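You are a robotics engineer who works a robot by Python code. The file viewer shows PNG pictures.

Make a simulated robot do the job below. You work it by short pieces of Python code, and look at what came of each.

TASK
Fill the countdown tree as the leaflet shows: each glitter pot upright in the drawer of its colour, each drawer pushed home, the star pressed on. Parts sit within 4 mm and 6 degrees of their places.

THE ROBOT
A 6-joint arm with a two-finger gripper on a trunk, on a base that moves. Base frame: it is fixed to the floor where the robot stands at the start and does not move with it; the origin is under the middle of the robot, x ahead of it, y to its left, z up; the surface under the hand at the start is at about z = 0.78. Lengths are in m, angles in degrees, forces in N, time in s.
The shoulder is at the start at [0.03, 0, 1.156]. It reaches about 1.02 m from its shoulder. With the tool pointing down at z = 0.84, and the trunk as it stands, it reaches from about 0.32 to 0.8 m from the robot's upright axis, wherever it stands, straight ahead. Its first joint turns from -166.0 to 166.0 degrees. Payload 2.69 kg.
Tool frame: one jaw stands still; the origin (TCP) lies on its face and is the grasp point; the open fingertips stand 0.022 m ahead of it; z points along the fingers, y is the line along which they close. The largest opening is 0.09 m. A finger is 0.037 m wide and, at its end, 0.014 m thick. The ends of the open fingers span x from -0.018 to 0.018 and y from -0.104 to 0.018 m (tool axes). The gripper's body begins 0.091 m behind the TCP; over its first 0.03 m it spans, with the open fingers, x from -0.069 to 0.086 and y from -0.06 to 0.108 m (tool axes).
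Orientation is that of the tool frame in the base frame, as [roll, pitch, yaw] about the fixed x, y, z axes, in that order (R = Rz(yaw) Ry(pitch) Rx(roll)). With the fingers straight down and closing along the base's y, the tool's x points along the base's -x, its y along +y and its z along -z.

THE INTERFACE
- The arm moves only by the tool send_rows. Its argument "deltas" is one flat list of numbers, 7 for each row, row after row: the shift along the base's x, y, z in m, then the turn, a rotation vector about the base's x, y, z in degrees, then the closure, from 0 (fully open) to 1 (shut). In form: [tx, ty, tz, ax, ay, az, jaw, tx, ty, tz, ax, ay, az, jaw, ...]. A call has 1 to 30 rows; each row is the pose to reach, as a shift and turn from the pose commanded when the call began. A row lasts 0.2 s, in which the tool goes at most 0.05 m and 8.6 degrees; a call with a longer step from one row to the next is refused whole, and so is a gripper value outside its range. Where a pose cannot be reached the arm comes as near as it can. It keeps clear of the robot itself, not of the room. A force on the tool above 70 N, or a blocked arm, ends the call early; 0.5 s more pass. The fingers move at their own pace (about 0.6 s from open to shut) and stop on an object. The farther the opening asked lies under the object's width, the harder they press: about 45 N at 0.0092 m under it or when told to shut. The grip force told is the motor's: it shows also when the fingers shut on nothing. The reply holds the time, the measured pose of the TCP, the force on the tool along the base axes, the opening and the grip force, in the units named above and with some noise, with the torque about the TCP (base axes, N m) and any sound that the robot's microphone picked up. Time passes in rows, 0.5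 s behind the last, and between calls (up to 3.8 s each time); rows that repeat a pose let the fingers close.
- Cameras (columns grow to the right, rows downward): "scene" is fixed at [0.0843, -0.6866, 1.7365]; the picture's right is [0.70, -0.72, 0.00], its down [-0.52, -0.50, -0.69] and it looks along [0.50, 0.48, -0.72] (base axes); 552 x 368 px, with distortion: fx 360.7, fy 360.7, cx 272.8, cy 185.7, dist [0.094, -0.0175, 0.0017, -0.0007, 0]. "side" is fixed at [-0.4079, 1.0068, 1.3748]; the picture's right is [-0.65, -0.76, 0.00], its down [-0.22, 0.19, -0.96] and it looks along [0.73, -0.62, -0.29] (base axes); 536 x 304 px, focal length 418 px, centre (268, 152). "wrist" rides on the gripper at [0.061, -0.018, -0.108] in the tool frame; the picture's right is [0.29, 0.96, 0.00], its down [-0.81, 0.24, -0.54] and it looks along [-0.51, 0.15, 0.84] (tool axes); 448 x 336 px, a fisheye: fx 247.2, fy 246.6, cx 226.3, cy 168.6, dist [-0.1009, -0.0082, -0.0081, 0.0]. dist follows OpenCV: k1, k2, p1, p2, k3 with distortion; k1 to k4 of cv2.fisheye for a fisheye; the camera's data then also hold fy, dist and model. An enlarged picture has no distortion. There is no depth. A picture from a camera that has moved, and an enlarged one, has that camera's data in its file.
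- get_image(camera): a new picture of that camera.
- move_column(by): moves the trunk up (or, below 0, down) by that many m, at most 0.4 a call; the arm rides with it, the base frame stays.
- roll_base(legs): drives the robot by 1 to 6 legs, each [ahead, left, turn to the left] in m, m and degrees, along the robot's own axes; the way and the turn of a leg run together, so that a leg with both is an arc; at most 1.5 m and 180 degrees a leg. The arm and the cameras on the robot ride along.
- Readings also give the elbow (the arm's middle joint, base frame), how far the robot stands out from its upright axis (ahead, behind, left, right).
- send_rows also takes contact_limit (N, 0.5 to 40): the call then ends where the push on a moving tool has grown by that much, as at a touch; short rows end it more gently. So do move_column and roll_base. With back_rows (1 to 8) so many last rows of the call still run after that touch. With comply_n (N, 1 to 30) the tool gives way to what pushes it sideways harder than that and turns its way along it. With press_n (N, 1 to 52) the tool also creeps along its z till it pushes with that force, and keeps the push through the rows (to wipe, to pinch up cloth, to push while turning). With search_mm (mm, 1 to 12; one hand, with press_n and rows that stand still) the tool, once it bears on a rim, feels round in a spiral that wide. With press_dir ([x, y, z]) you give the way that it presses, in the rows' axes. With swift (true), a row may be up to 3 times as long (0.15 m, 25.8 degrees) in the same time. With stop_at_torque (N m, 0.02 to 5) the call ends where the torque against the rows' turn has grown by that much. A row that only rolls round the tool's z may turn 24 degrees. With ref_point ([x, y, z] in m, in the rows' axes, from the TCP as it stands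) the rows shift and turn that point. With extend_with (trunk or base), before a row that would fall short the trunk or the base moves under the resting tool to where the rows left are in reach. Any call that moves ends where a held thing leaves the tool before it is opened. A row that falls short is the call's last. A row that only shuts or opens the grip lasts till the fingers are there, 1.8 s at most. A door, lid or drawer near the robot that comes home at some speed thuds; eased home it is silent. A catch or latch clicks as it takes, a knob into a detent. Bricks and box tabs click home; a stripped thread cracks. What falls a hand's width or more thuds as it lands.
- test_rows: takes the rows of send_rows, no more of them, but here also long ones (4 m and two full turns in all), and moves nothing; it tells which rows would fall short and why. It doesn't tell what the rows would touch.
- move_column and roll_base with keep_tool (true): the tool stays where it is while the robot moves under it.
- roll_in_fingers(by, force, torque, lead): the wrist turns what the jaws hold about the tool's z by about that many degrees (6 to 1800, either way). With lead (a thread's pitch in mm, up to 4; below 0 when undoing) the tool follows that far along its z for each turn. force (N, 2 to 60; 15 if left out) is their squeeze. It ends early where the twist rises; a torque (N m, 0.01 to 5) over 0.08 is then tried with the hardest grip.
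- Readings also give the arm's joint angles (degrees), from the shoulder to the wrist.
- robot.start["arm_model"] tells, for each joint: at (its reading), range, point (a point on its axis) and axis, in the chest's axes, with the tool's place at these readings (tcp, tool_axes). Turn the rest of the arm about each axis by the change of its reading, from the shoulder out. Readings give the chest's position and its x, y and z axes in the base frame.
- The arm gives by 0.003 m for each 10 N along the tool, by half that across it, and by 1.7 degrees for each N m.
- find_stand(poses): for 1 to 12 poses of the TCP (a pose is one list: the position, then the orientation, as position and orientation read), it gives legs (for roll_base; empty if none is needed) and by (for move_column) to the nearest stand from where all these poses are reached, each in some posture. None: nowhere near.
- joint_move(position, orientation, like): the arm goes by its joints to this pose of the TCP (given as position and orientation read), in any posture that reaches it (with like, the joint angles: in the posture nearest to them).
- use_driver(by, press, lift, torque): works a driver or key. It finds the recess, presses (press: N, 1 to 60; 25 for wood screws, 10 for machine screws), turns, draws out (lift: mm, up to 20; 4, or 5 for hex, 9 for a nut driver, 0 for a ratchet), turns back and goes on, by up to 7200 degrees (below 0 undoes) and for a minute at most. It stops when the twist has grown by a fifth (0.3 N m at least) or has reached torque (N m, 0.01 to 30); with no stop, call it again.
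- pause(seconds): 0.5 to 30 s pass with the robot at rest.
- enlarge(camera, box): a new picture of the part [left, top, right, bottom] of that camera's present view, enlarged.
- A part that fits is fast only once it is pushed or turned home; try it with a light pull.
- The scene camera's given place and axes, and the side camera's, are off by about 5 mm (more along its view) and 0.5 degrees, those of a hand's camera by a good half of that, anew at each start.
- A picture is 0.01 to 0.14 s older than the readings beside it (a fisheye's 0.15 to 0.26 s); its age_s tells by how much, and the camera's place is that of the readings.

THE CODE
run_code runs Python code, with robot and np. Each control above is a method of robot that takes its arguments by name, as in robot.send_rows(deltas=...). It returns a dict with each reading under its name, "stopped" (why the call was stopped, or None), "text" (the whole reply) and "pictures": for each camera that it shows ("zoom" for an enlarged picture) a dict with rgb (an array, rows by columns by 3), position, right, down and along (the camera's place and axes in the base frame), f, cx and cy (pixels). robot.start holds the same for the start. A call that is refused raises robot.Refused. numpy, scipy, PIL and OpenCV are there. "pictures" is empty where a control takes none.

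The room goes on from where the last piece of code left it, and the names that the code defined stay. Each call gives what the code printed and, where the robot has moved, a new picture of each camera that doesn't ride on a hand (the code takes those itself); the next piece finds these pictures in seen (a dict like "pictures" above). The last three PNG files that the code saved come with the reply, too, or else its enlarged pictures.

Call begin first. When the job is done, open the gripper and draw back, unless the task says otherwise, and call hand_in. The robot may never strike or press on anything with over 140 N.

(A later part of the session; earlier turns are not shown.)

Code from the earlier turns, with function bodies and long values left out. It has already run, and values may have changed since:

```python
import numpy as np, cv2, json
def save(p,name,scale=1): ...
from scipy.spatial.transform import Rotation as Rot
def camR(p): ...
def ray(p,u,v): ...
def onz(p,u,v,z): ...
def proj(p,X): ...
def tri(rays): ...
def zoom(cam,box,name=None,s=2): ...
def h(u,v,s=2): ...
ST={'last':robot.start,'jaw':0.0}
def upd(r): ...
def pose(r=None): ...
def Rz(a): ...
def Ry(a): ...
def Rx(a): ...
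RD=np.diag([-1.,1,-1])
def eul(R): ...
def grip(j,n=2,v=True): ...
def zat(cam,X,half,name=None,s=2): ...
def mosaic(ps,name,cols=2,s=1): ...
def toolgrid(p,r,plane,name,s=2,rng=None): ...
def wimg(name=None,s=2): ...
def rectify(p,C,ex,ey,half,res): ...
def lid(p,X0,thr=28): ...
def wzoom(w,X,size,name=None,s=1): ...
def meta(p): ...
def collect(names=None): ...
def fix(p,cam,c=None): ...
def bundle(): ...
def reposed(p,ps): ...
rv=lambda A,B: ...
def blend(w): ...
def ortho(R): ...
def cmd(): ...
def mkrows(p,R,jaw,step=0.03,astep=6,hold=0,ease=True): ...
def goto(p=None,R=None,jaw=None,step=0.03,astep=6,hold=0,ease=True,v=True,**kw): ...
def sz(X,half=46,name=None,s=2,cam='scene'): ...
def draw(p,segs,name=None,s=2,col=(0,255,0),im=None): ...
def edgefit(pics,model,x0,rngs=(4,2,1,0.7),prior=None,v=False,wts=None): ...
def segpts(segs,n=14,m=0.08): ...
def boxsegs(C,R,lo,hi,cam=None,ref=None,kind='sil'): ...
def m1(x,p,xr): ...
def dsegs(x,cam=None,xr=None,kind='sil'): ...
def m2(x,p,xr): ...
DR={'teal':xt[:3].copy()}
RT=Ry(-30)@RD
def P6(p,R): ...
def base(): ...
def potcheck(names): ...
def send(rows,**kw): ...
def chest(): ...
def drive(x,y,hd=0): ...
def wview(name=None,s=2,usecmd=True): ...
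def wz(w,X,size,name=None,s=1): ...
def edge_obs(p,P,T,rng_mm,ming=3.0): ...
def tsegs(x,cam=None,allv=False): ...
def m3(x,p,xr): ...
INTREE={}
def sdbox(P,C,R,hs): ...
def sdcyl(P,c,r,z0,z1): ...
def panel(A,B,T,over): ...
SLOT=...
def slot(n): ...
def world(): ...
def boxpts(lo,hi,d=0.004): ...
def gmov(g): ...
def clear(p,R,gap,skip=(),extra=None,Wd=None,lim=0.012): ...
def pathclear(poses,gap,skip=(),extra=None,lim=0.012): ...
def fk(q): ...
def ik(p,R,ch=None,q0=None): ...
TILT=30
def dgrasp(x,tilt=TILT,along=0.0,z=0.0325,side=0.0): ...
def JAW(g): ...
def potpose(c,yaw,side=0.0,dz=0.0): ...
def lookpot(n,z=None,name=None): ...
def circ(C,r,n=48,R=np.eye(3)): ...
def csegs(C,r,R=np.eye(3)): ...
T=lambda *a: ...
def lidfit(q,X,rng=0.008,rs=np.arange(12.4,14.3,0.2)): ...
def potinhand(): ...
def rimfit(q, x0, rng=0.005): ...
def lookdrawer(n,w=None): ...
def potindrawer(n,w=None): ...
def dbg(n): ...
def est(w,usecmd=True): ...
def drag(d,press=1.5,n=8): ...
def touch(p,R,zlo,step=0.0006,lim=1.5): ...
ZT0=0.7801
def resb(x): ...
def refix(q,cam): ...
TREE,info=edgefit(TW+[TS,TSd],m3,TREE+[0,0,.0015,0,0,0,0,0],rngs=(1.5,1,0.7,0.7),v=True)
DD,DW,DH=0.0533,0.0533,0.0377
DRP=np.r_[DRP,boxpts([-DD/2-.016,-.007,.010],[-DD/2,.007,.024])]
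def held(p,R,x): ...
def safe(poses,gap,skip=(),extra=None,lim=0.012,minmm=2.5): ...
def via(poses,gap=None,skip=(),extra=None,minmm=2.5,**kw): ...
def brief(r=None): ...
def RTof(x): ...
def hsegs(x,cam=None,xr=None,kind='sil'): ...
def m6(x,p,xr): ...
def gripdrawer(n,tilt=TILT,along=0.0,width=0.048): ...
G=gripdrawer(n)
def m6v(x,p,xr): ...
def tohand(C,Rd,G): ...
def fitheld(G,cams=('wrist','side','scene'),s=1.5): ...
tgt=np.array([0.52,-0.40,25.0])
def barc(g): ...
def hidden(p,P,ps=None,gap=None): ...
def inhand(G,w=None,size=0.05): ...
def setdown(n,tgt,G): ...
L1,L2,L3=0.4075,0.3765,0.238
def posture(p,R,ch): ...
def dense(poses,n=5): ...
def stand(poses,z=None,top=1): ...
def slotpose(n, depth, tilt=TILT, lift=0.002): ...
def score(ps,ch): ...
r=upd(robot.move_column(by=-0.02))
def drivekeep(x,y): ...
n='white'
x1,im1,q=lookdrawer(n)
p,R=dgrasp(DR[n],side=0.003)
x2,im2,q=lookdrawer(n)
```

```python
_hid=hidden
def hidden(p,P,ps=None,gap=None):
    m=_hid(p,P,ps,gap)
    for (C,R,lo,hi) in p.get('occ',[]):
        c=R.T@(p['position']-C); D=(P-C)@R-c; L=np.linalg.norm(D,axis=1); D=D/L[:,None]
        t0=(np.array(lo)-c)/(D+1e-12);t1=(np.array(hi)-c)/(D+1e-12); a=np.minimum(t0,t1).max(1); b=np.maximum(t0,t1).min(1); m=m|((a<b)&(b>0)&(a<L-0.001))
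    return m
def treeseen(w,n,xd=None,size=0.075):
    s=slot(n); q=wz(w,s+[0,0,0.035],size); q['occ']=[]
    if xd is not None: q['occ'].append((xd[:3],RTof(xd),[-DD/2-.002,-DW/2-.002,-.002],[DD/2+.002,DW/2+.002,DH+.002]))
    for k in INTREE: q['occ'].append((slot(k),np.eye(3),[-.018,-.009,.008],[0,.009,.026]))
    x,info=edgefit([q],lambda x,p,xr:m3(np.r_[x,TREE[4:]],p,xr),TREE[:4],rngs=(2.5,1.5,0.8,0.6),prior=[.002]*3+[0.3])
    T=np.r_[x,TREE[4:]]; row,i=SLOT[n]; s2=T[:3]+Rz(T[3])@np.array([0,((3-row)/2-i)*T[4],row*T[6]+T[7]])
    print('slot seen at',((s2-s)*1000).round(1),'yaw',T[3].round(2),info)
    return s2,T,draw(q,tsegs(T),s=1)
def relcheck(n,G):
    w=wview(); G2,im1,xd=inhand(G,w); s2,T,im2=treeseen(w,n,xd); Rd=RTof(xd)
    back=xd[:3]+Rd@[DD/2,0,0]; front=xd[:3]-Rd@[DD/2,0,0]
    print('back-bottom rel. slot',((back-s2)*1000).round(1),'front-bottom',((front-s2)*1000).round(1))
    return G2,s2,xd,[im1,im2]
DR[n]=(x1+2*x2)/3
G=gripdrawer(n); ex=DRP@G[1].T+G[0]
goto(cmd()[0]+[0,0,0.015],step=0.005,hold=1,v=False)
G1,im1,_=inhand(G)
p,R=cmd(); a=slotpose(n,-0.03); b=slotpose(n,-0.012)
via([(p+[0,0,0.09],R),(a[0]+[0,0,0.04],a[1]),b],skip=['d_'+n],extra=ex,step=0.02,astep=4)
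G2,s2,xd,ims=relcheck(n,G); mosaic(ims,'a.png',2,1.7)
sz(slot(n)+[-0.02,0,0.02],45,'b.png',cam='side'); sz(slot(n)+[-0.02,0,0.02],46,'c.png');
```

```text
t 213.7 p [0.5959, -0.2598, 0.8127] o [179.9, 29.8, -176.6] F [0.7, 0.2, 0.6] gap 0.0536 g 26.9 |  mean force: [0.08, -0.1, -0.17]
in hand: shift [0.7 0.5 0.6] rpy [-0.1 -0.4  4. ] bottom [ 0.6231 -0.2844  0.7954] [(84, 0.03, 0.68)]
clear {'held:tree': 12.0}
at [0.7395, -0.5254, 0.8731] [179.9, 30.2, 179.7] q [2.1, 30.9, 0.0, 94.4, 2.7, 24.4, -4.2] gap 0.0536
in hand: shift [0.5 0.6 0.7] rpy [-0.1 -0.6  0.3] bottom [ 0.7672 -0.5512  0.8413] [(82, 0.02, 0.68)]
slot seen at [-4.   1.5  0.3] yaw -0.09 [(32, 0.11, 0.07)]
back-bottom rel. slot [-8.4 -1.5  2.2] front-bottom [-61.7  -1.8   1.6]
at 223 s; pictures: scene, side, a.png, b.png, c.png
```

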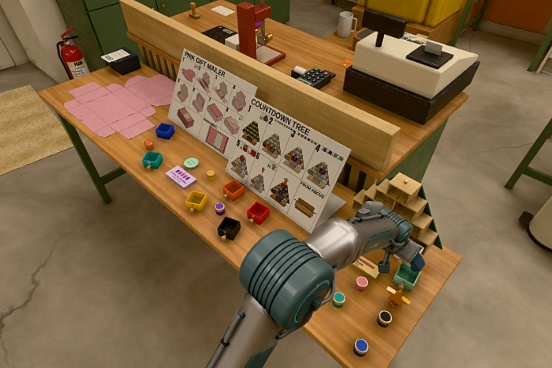

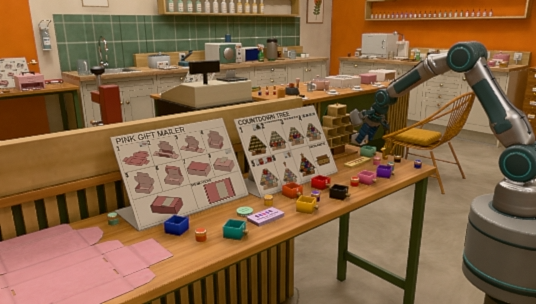

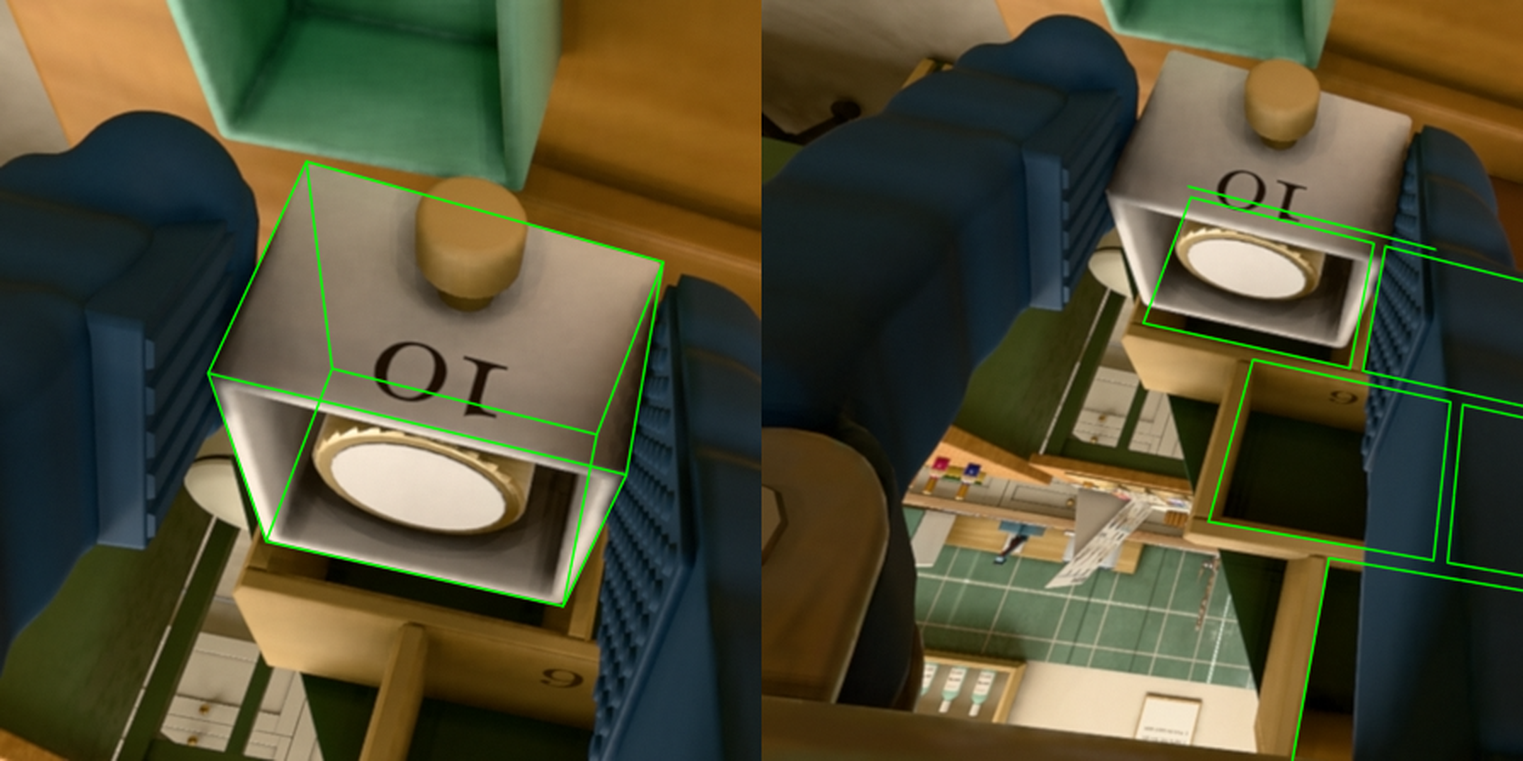

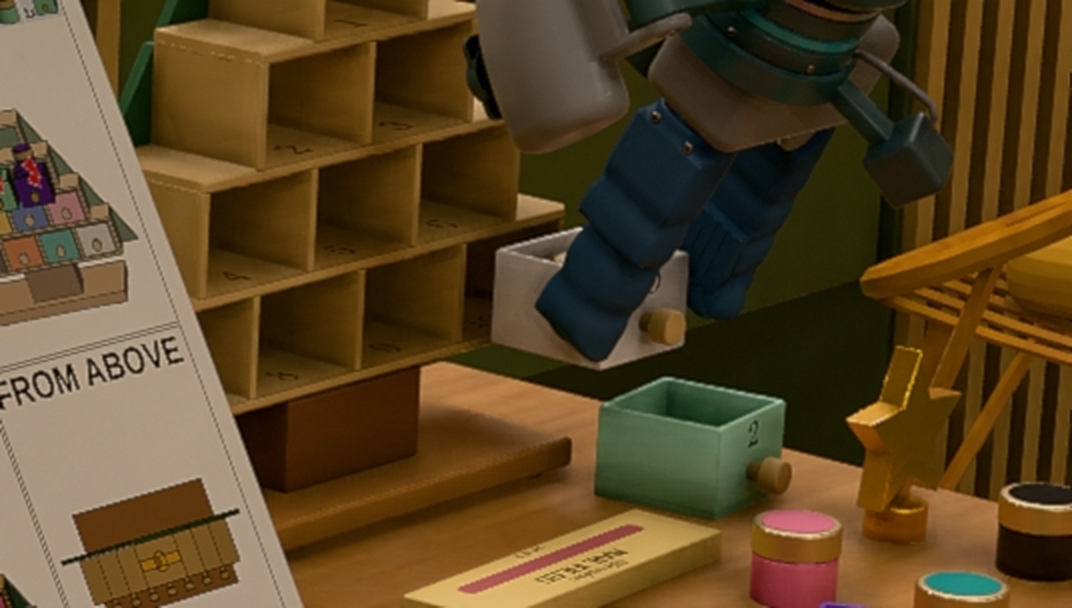

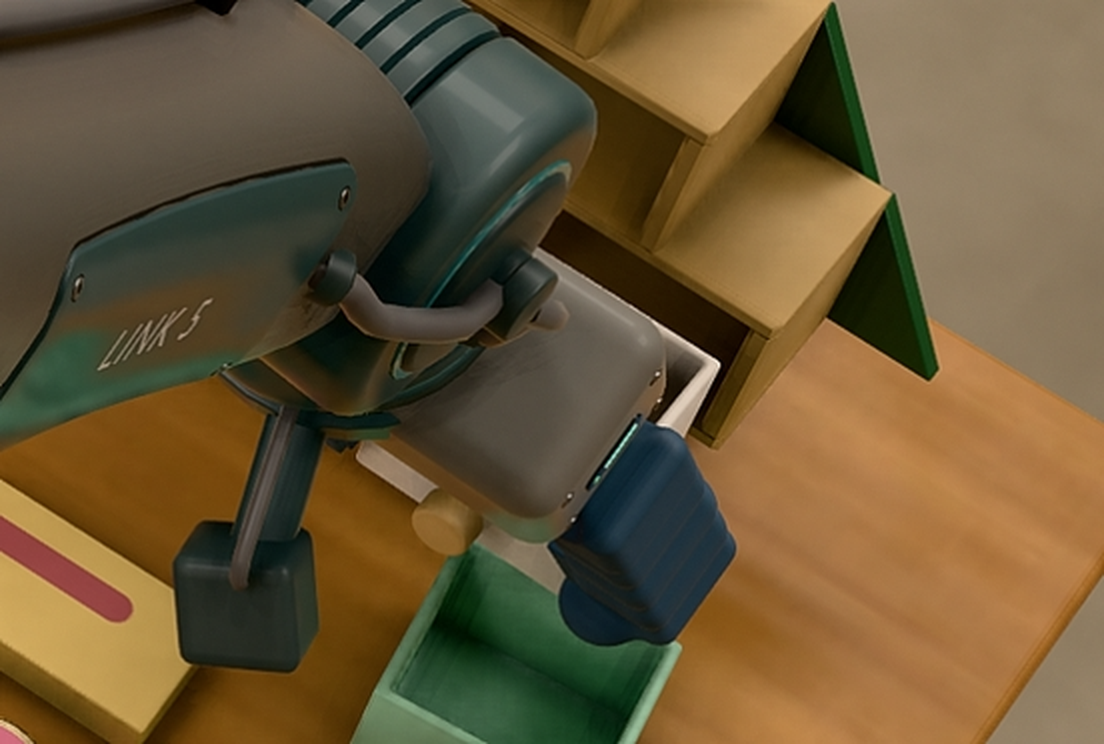

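```python
def mouth(n,G,name='a.png',show=True):
    w=wview(); G2,im1,xd=inhand(G,w); s=slot(n); Rd=RTof(xd)
    q=wz(w,s+[0,0,0.042],0.042); q['held']=True
    q['occ']=[(xd[:3],Rd,[-DD/2-.001,-DW/2-.001,-.001],[DD/2+.001,DW/2+.001,DH+.001])]
    x,info=edgefit([q],lambda x,p,xr:segpts(tsegs(np.r_[TREE[0],x,TREE[3:]]),n=30,m=0.04),TREE[1:3],rngs=(2,1.2,0.7),prior=[.002]*2)
    T=np.r_[TREE[0],x,TREE[3:]]; s2=s+(T[:3]-TREE[:3])
    back=xd[:3]+Rd@[DD/2,0,0]; front=xd[:3]-Rd@[DD/2,0,0]
    print('slot seen',((s2-s)*1000).round(1),info[0][:2],'back-bottom rel. slot',((back-s2)*1000).round(1),'front',((front-s2)*1000).round(1))
    if show:
        im=draw(q,tsegs(T),s=2); draw(q,hsegs(xd,q['position'],xd),name,s=2,col=(255,0,0),im=im)
    return G2,s2,xd,back-s2
b=slotpose(n,-0.003)
goto(*b,step=0.002,hold=2,contact_limit=2.5)
G2,s2,xd,e=mouth(n,G)
a=sz(slot(n)+[0,0,0.02],46); draw(a,tsegs(TREE)+hsegs(xd),'b.png');
a=sz(slot(n)+[0,0,0.02],45,cam='side'); draw(a,tsegs(TREE)+hsegs(xd),'c.png');
```

```text
t 225.6 p [0.7505, -0.524, 0.8733] o [179.9, 30.2, 179.7] F [0.6, 0.1, -0.8] gap 0.0536 g 26.3 |  mean force: [-0.16, 0.11, -0.66]
in hand: shift [0.5 0.6 0.7] rpy [-0.2 -0.5  0.3] bottom [ 0.7773 -0.5508  0.8416] [(80, 0.03, 0.66)]
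slot seen [ 0.   0.3 -0.5] (73, 0.03) back-bottom rel. slot [-2.2  0.1  3.1] front [-55.5  -0.1   2.7]
at 226 s; pictures: scene, side, a.png, b.png, c.png
```

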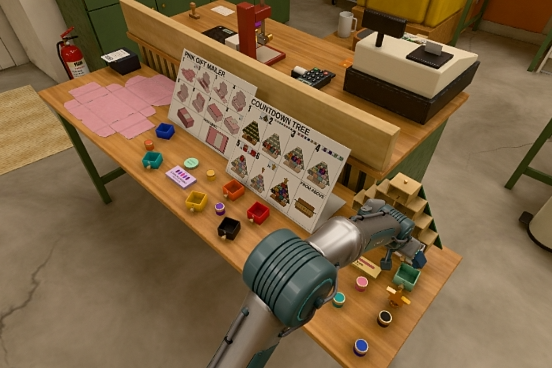

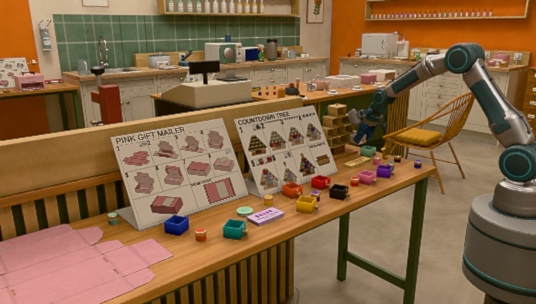

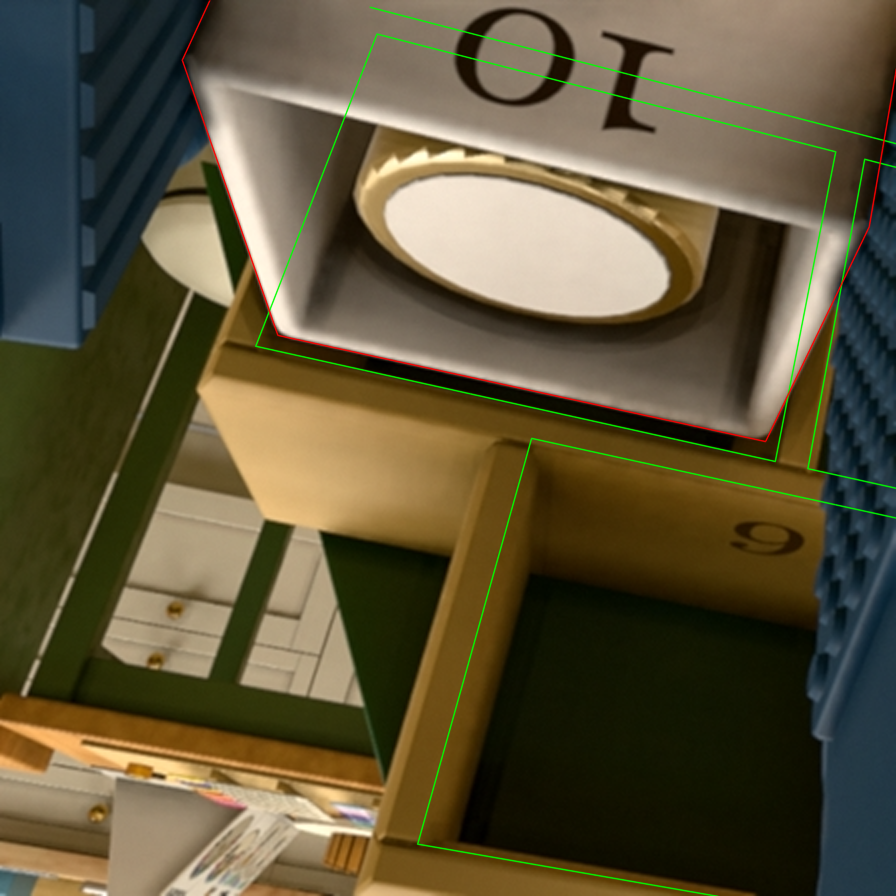

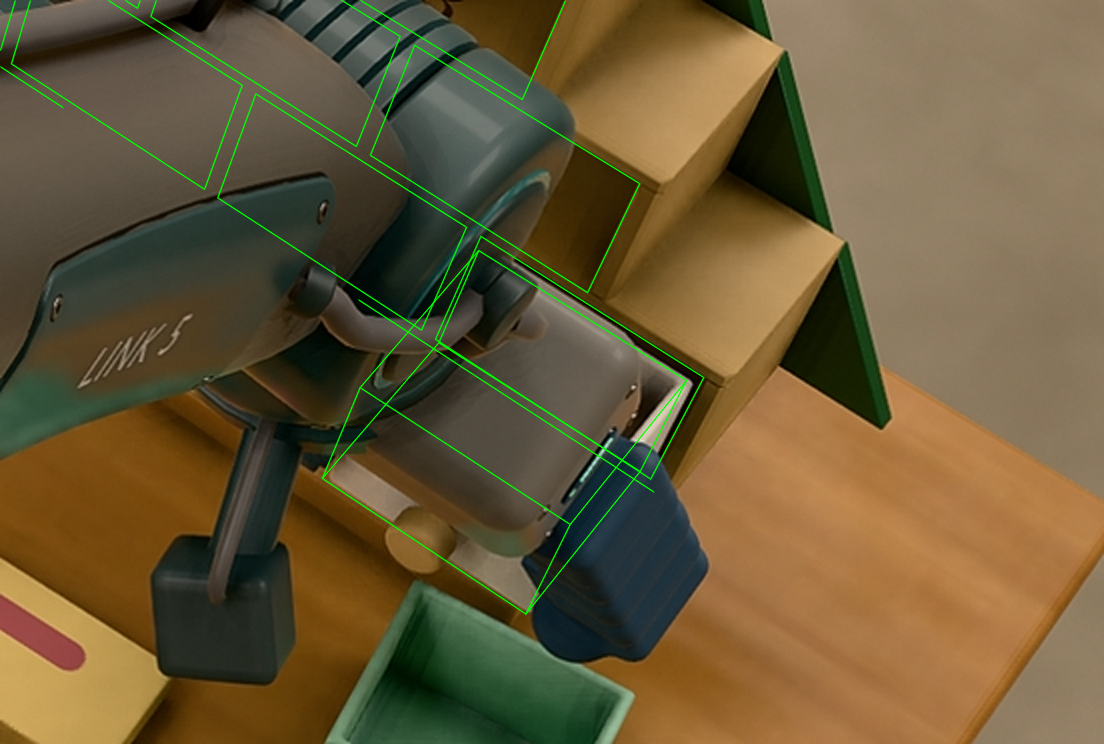

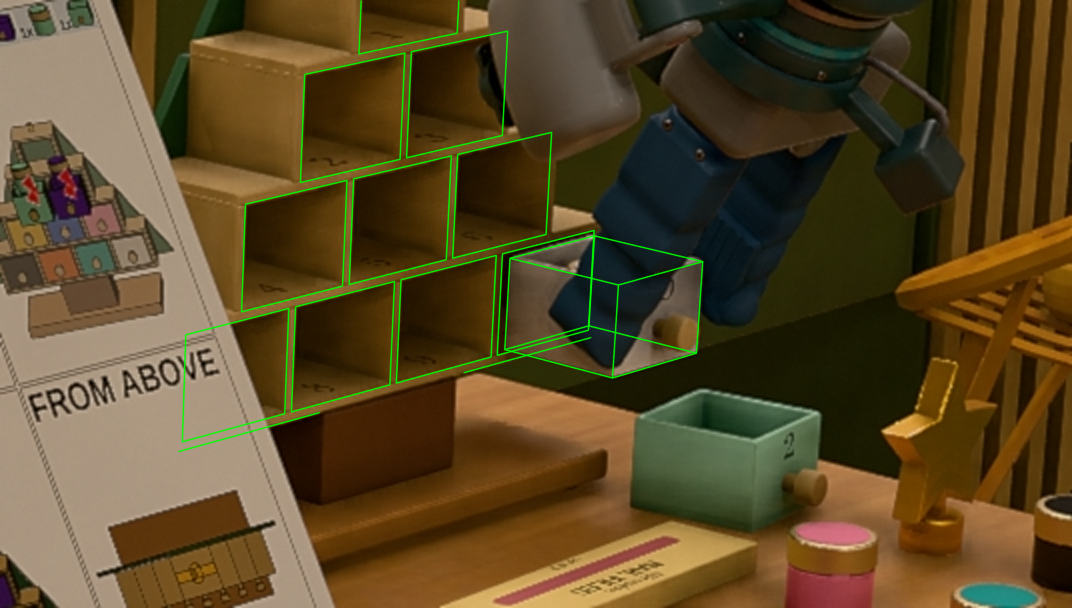

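```python
a=slotpose(n,-0.03); p,R=dgrasp(DR[n])
goto(*a,step=0.008,v=False)
via([(a[0]+[0,0,0.04],a[1]),(p+[0,0,0.10],R),(p+[0,0,0.012],R)],skip=['d_'+n],extra=ex,step=0.02,astep=4)
pp,Rr=tohand(np.r_[DR[n][:2],ZT0],Rz(DR[n][2]),G2)
goto(pp+[0,0,0.004],Rr,step=0.004,hold=1,v=False)
r=goto(pp+[0,0,-0.003],Rr,step=0.0006,ease=False,contact_limit=2)
grip(JAW(0.064),n=2); p,R=cmd(); s_=R[:,1]*0.003
goto(p+s_,R,step=0.003,v=False); goto(p+s_+[0,0,0.04],R,step=0.012,hold=2,v=False)
x2,off,im=potindrawer(n); DR[n]=x2
ALONG=-0.008
p,R=dgrasp(DR[n],along=ALONG,side=0.003); via([(p+[0,0,0.03],R)],step=0.01)
G=gripdrawer(n,along=ALONG); ex=DRP@G[1].T+G[0]
G0,im0,_=inhand(G)
goto(cmd()[0]+[0,0,0.012],step=0.004,hold=1,v=False)
G1,im1,_=inhand(G); upd(robot.pause(seconds=3)); G1,im2,_=inhand(G)
mosaic([im,im0,im2],'a.png',3,1.2); sz(np.r_[DR[n][:2],0.82],45,'b.png',cam='side');
```

```text
at [0.5946, -0.2576, 0.8243] [180.0, 29.8, -176.6] q [-29.1, 25.5, 0.0, 113.0, -42.4, 18.6, 63.3] gap 0.0536
t 239.3 p [0.595, -0.2585, 0.812] o [179.9, 29.8, -177.1] F [-0.6, 0.5, 0.4] gap 0.0536 g 26.8 | stopped in row 9: the force on the tool changed by as much as was aske
t 240.1 p [0.5957, -0.259, 0.8127] o [179.9, 29.7, -177.1] F [0.6, 0.1, -0.3] gap 0.0637 g 0.0 |  mean force: [-0.07, -0.13, 0.11]
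white drawer [ 0.6243 -0.2846  3.5416] [ 1.3 -1.6  0. ] [(83, 0.13, 0.95)] pot offset mm [ 1.  -1.3] 13.42 [(37, 0.03, 0.77)]
clear {'fix:d_white': 4.8}
at [0.589, -0.2579, 0.8433] [179.5, 29.9, -176.7] q [-29.3, 22.9, 0.0, 113.5, -38.2, 19.8, 59.2] gap 0.0637
t 249.3 p [0.5871, -0.2609, 0.8124] o [-179.8, 30.0, -176.4] F [0.3, 0.6, -1.0] gap 0.0531 g 25.9 |  mean force: [0.21, 0.12, 0.0]
in hand: shift [0.4 0.6 0. ] rpy [ 0.1 -0.1  3.8] bottom [ 0.624  -0.2846  0.7803] [(83, 0.03, 0.68)]
in hand: shift [0.2 0.6 0. ] rpy [ 0.1 -0.3  3.7] bottom [ 0.6248 -0.2845  0.7922] [(86, 0.02, 0.72)]
in hand: shift [0.2 0.6 0. ] rpy [ 0.1 -0.3  3.7] bottom [ 0.6248 -0.2845  0.792 ] [(87, 0.02, 0.72)]
at 254 s; pictures: scene, side, a.png, b.png
```

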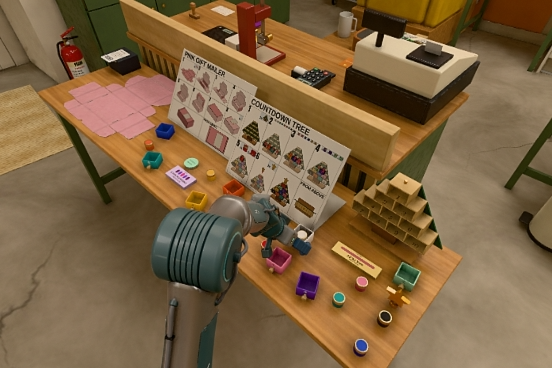

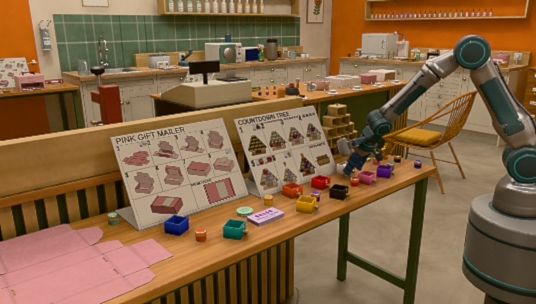

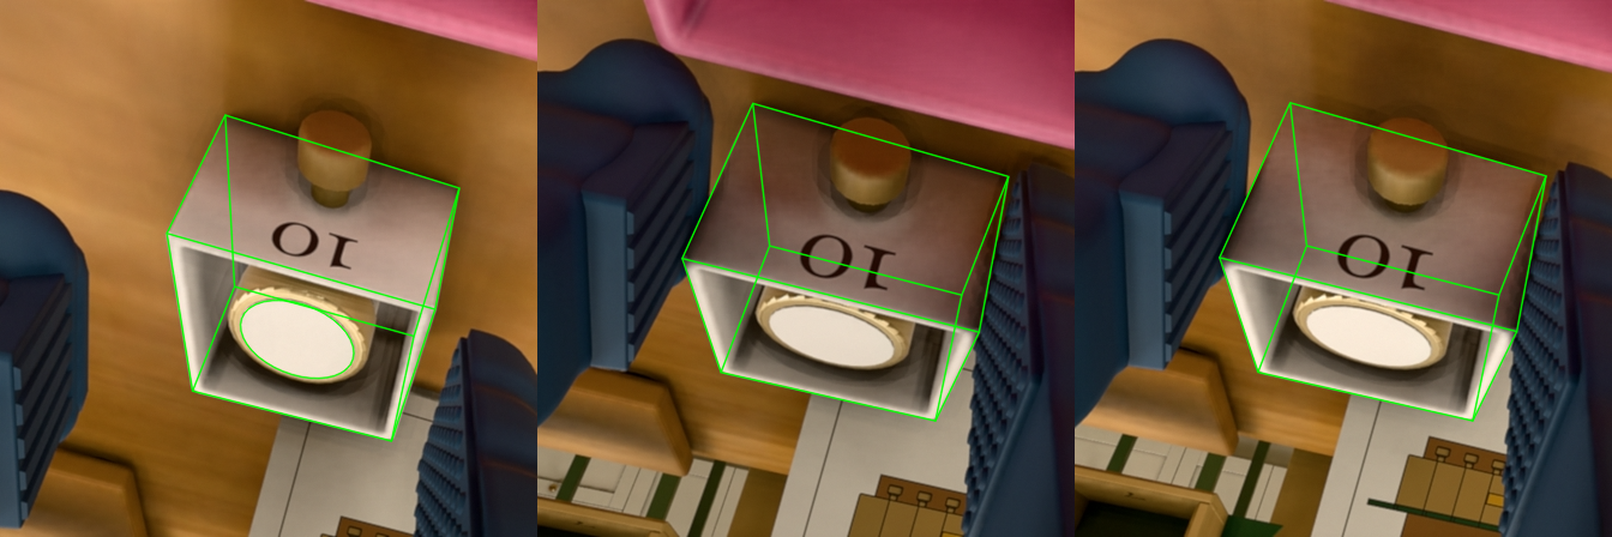

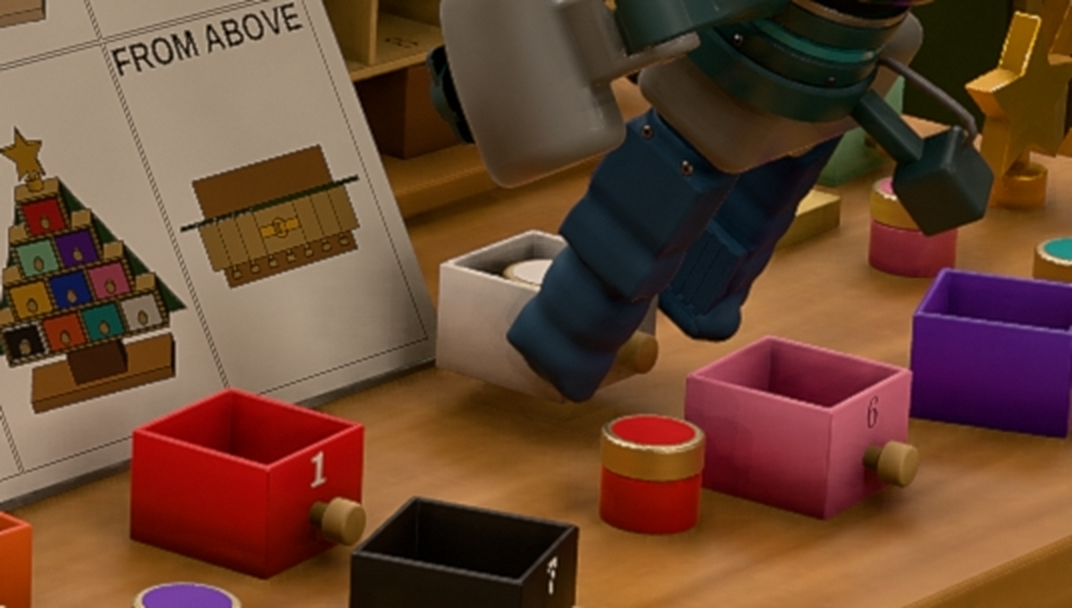

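```python
def atslot(n,G,depth,lift=0.002,s=None,dy=0):
    Rt=Rz(TREE[3]); s=slot(n) if s is None else s
    return tohand(s+Rt@[depth-DD/2,dy,lift],Rt,G)
def toslot(n,G,mid=None):
    ex=DRP@G[1].T+G[0]; p,R=cmd(); a=atslot(n,G,-0.03); zt=max(a[0][2]+0.03,0.915)
    L=[(np.r_[p[:2],max(p[2],min(zt,0.93))],R)]+(mid or [])+[(np.r_[a[0][:2],zt],a[1]),atslot(n,G,-0.012)]
    via(L,skip=['d_'+n],extra=ex,step=0.02,astep=4)
    goto(*atslot(n,G,-0.003),step=0.002,hold=2,contact_limit=2.5,v=False)
    return mouth(n,G)
G=G1
G2,s2,xd,e=toslot(n,G)
print(clear(*atslot(n,G,0.032),0.053,skip=['d_'+n]))
```

```text
at [0.7329, -0.5238, 0.8747] [-179.8, 29.7, 179.6] q [1.8, 30.0, 0.0, 95.5, 1.7, 24.7, -3.2] gap 0.0531
in hand: shift [-0.2 -0.   0.1] rpy [-0.1  0.3 -0.3] bottom [ 0.7762 -0.5511  0.842 ] [(85, 0.02, 0.71)]
slot seen [ 0.  -0.6 -1.2] (65, 0.03) back-bottom rel. slot [-3.3  0.5  3.8] front [-56.6   0.8   4.1]
{'fix:tree': 4.5, 'mov:tree': 6.0}
at 264 s; pictures: scene, side, a.png
```

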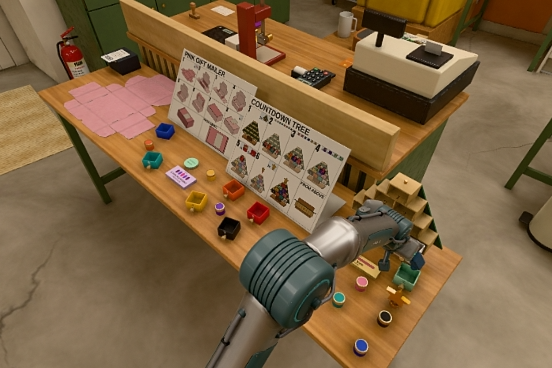

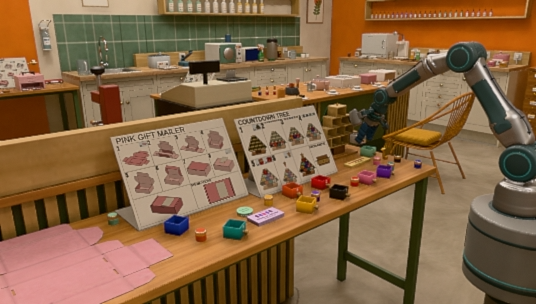

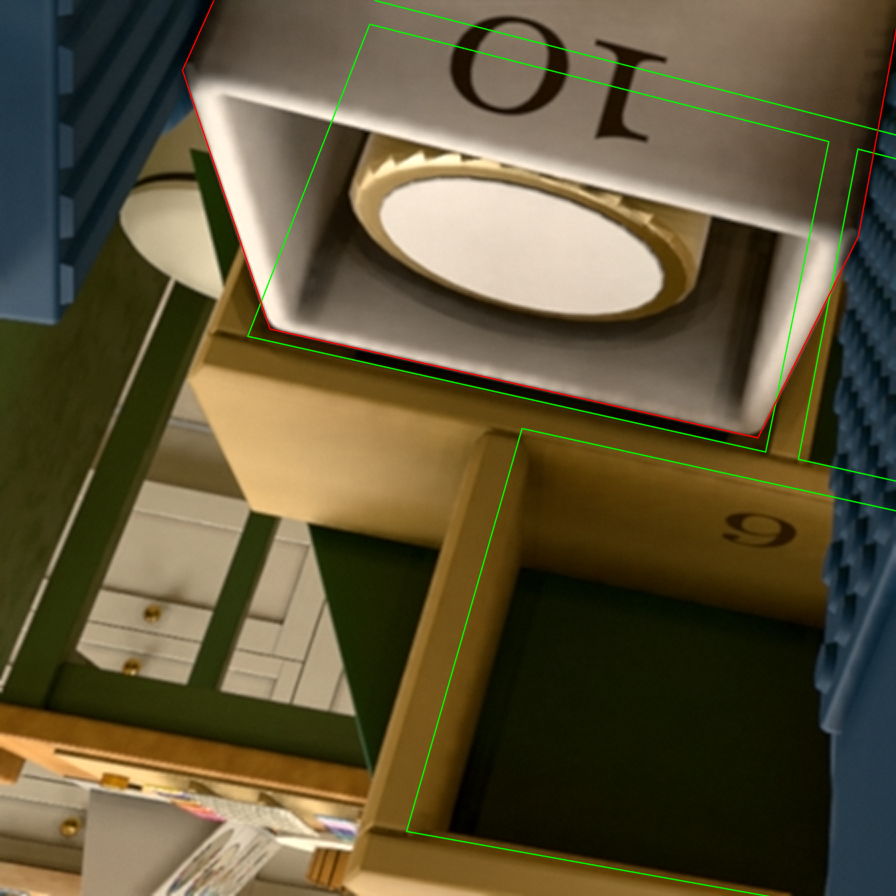

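```python
def align(n,G,e,tol=0.0007):
    for it in range(3):
        d=np.array([0,-e[1],0.002-e[2]])
        if np.abs(d).max()<tol: break
        assert np.abs(d).max()<0.005
        goto(cmd()[0]+d,step=0.001,hold=2,v=False); G2,s2,xd,e=mouth(n,G)
    return e
def insert(n,G,e,depth=0.0325):
    Rt=Rz(TREE[3]); p,R=cmd(); d=np.array([0,-e[1],0.002-e[2]])*0.5
    r=goto(p+d+Rt@[0.005-e[0],0,0],step=0.0008,ease=False,contact_limit=2.2,v=False)
    if r['stopped']: return False
    r=goto(p+d+Rt@[depth-e[0],0,0],step=0.0016,hold=2,contact_limit=2.2)
    return not r['stopped']
e=align(n,G,e)
ok=insert(n,G,e); print(ok)
w=wview(); q=wz(w,slot(n)+[-0.01,0,0.03],0.055,'b.png',2); a=sz(slot(n)+[0,0,0.02],45,cam='side'); draw(a,tsegs(TREE),'c.png');
```

```text
in hand: shift [-0.2 -0.   0.1] rpy [-0.1  0.3 -0.2] bottom [ 0.7765 -0.5523  0.8399] [(86, 0.02, 0.7)]
slot seen [ 0.   1.3 -1.5] (71, 0.03) back-bottom rel. slot [-3.  -2.6  2.1] front [-56.3  -2.4   2.3]
in hand: shift [-0.1 -0.   0.1] rpy [-0.1  0.2 -0.2] bottom [ 0.7758 -0.5482  0.8394] [(85, 0.02, 0.71)]
slot seen [ 0.   0.3 -0.2] (104, 0.08) back-bottom rel. slot [-3.7  2.5  0.4] front [-57.    2.8   0.6]
in hand: shift [-0.2 -0.   0.1] rpy [-0.2  0.3 -0.3] bottom [ 0.7764 -0.5511  0.8402] [(85, 0.02, 0.69)]
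slot seen [ 0.  -0.1 -0.6] (80, 0.03) back-bottom rel. slot [-3.2  0.1  1.6] front [-56.5   0.3   1.8]
t 274.9 p [0.7713, -0.5244, 0.8746] o [-179.9, 29.4, 179.6] F [0.0, 0.3, -2.4] gap 0.0531 g 25.3 | stopped in row 17: the force on the tool changed by as much as was ask
False
at 275 s; pictures: scene, side, a.png, b.png, c.png
```

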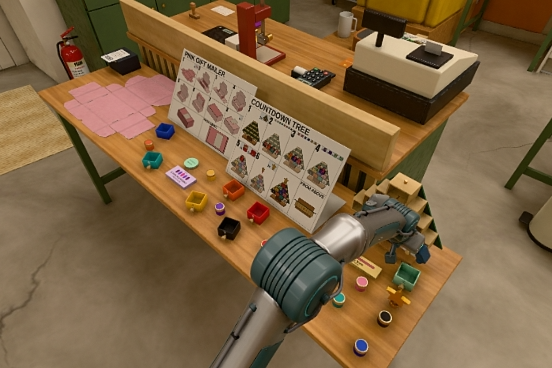

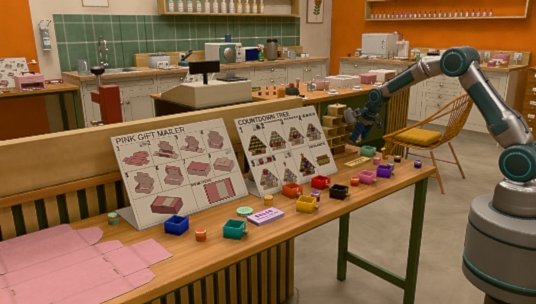

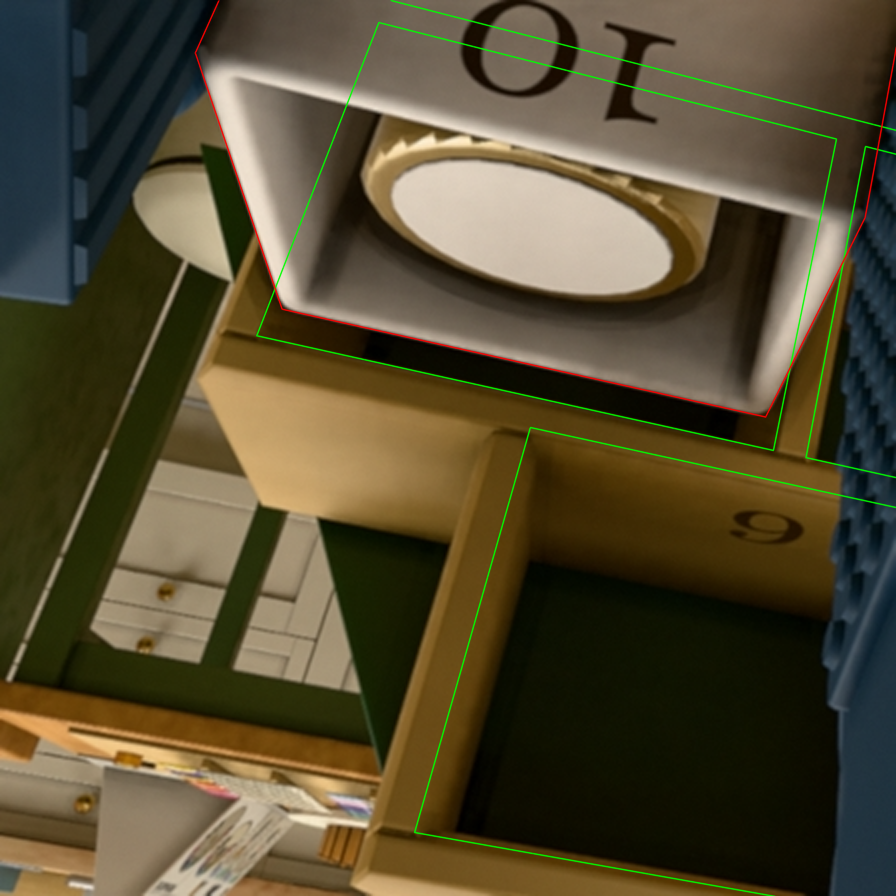

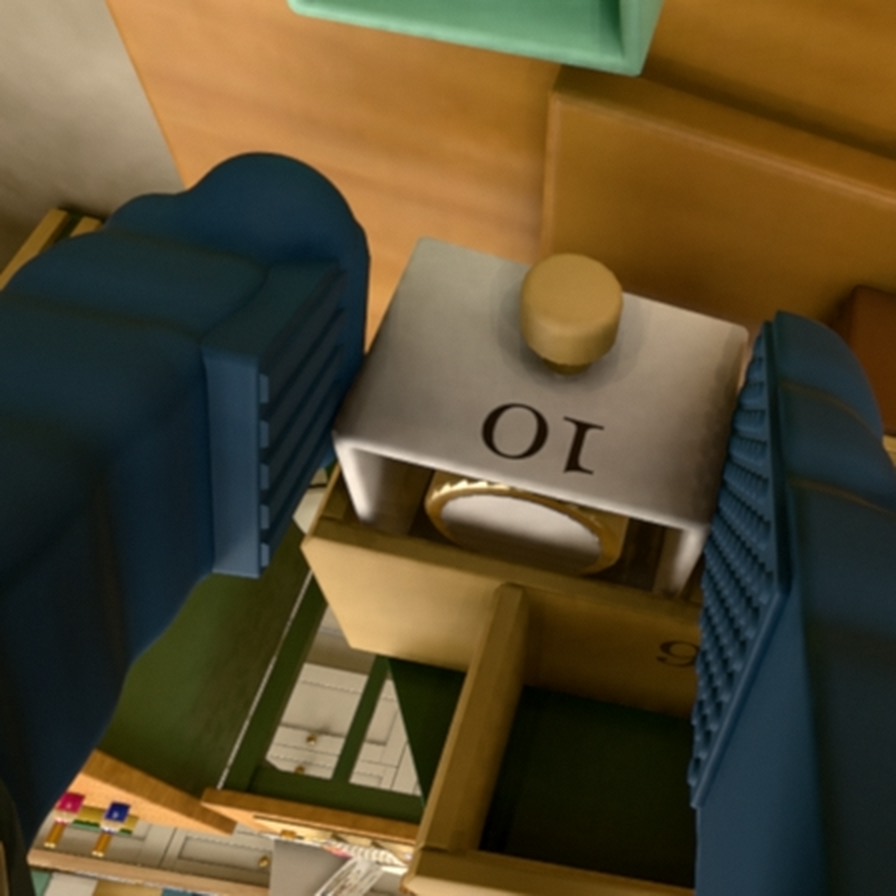

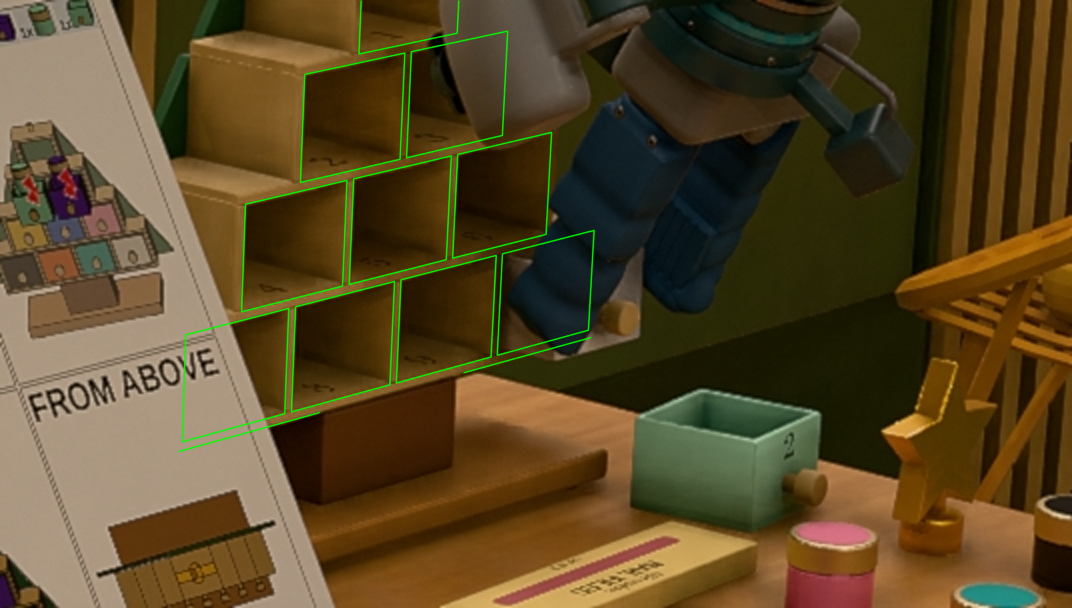

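```python
def depthnow(n,G):
    p,R=pose(); b=p+R@(G[0]+G[1]@[DD/2,0,0])-slot(n); print('back-bottom by reading',(b*1000).round(1)); return b
depthnow(n,G)
goto(cmd()[0]+[0,0,-0.002],step=0.0007,hold=2); b=depthnow(n,G)
r=goto(cmd()[0]+[0.0325-b[0],0,0],step=0.001,hold=2,contact_limit=2.2); b=depthnow(n,G)
r=goto(cmd()[0]+[0,0,-0.004],step=0.0004,ease=False,contact_limit=1.5); b=depthnow(n,G)
r=upd(robot.pause(seconds=0.5)); brief(r)
w=wview(); q=wz(w,slot(n)+[-0.01,0,0.03],0.055,'b.png',2); a=sz(slot(n)+[0,0,0.02],45,cam='side'); draw(a,tsegs(TREE),'c.png');
```

```text
back-bottom by reading [26.1 -0.   2.5]
t 276.4 p [0.7708, -0.5236, 0.8717] o [-179.8, 29.7, 179.6] F [1.2, -0.4, 1.3] gap 0.0531 g 25.5 |  mean force: [0.32, -0.63, 1.31]
back-bottom by reading [25.7  0.7 -0.1]
t 277.9 p [0.7711, -0.5222, 0.8734] o [-179.8, 29.8, 179.7] F [-0.4, -0.2, 1.8] gap 0.0531 g 25.8 | stopped in row 5: the force on the tool changed by as much as was aske
back-bottom by reading [26.1  2.2  1.7]
t 278.9 p [0.7709, -0.5242, 0.8724] o [-179.7, 30.1, 179.8] F [0.5, -0.1, 1.3] gap 0.0531 g 25.7 | stopped in row 2: the force on the tool changed by as much as was aske
back-bottom by reading [26.1  0.2  1.1]
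t 279.4 p [0.7709, -0.5242, 0.8724] o [-179.7, 30.1, 179.8] F [0.1, 0.6, 1.4] gap 0.0531 g 25.1 |  mean force: [0.5, 0.26, 1.03]
at 279 s; pictures: scene, side, b.png, c.png
```

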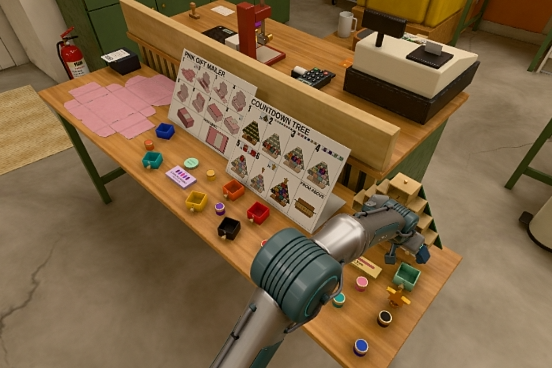

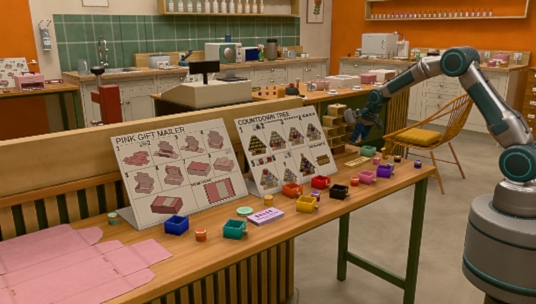

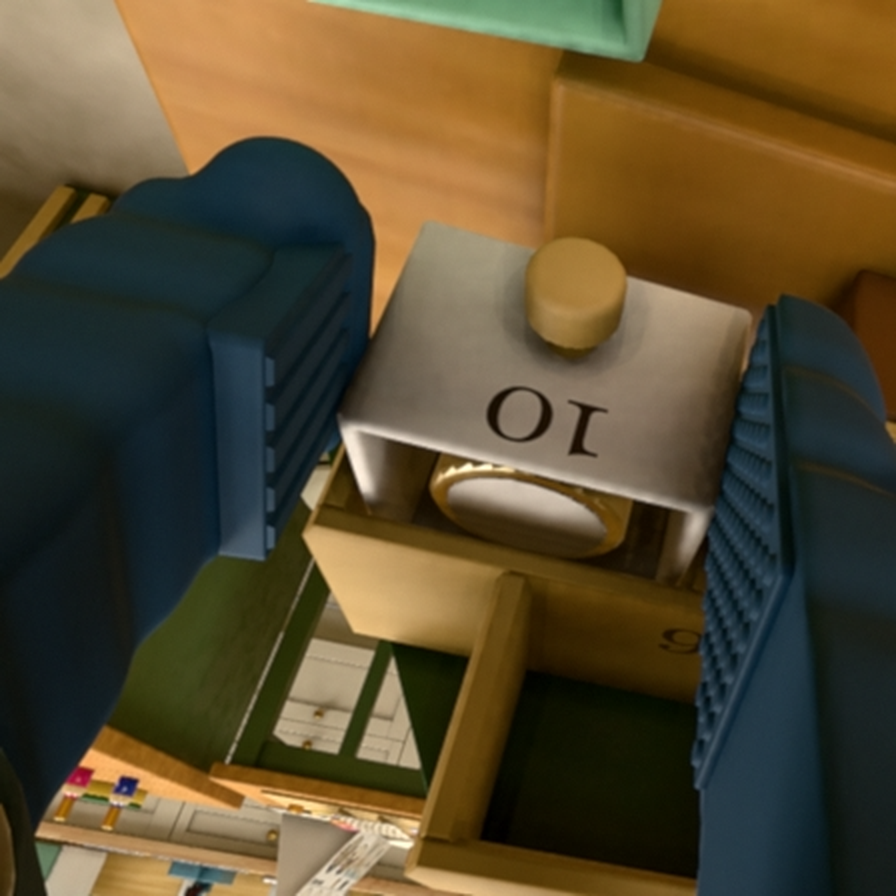

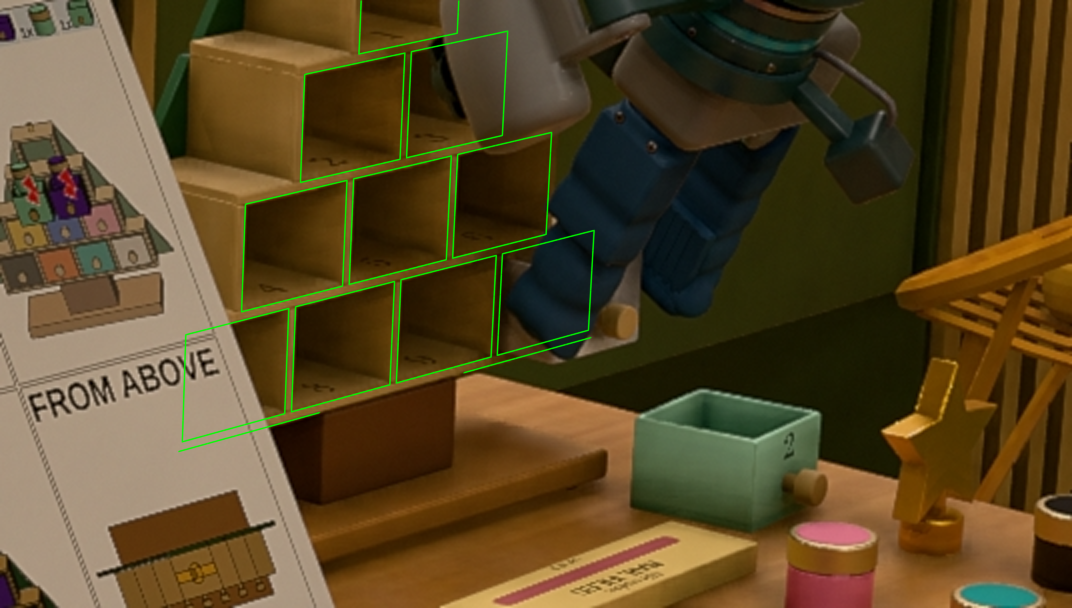

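```python
r=goto(cmd()[0]+[0.0325-b[0],0,0.0008],step=0.001,hold=2,contact_limit=3.5); b=depthnow(n,G)
def inslot(n,G):
    w=wview(); P_,R_=w['ps']; s=slot(n); C=P_+R_@G[0]; Rd=R_@G[1]; xd=np.r_[C,eul(Rd)]
    q=wz(w,s+[-0.005,0,0.03],0.05); im=draw(q,tsegs(TREE),s=2); draw(q,hsegs(xd),'b.png',s=2,col=(255,0,0),im=im)
inslot(n,G); a=sz(slot(n)+[0,0,0.02],45,cam='side'); draw(a,tsegs(TREE),'c.png');
```

```text
t 282.0 p [0.7789, -0.5247, 0.8739] o [-179.8, 29.9, 179.8] F [1.2, 0.0, 0.0] gap 0.0531 g 25.4 |  mean force: [-0.14, -0.24, -0.48]
back-bottom by reading [34.  -0.2  2.3]
at 282 s; pictures: scene, side, b.png, c.png
```

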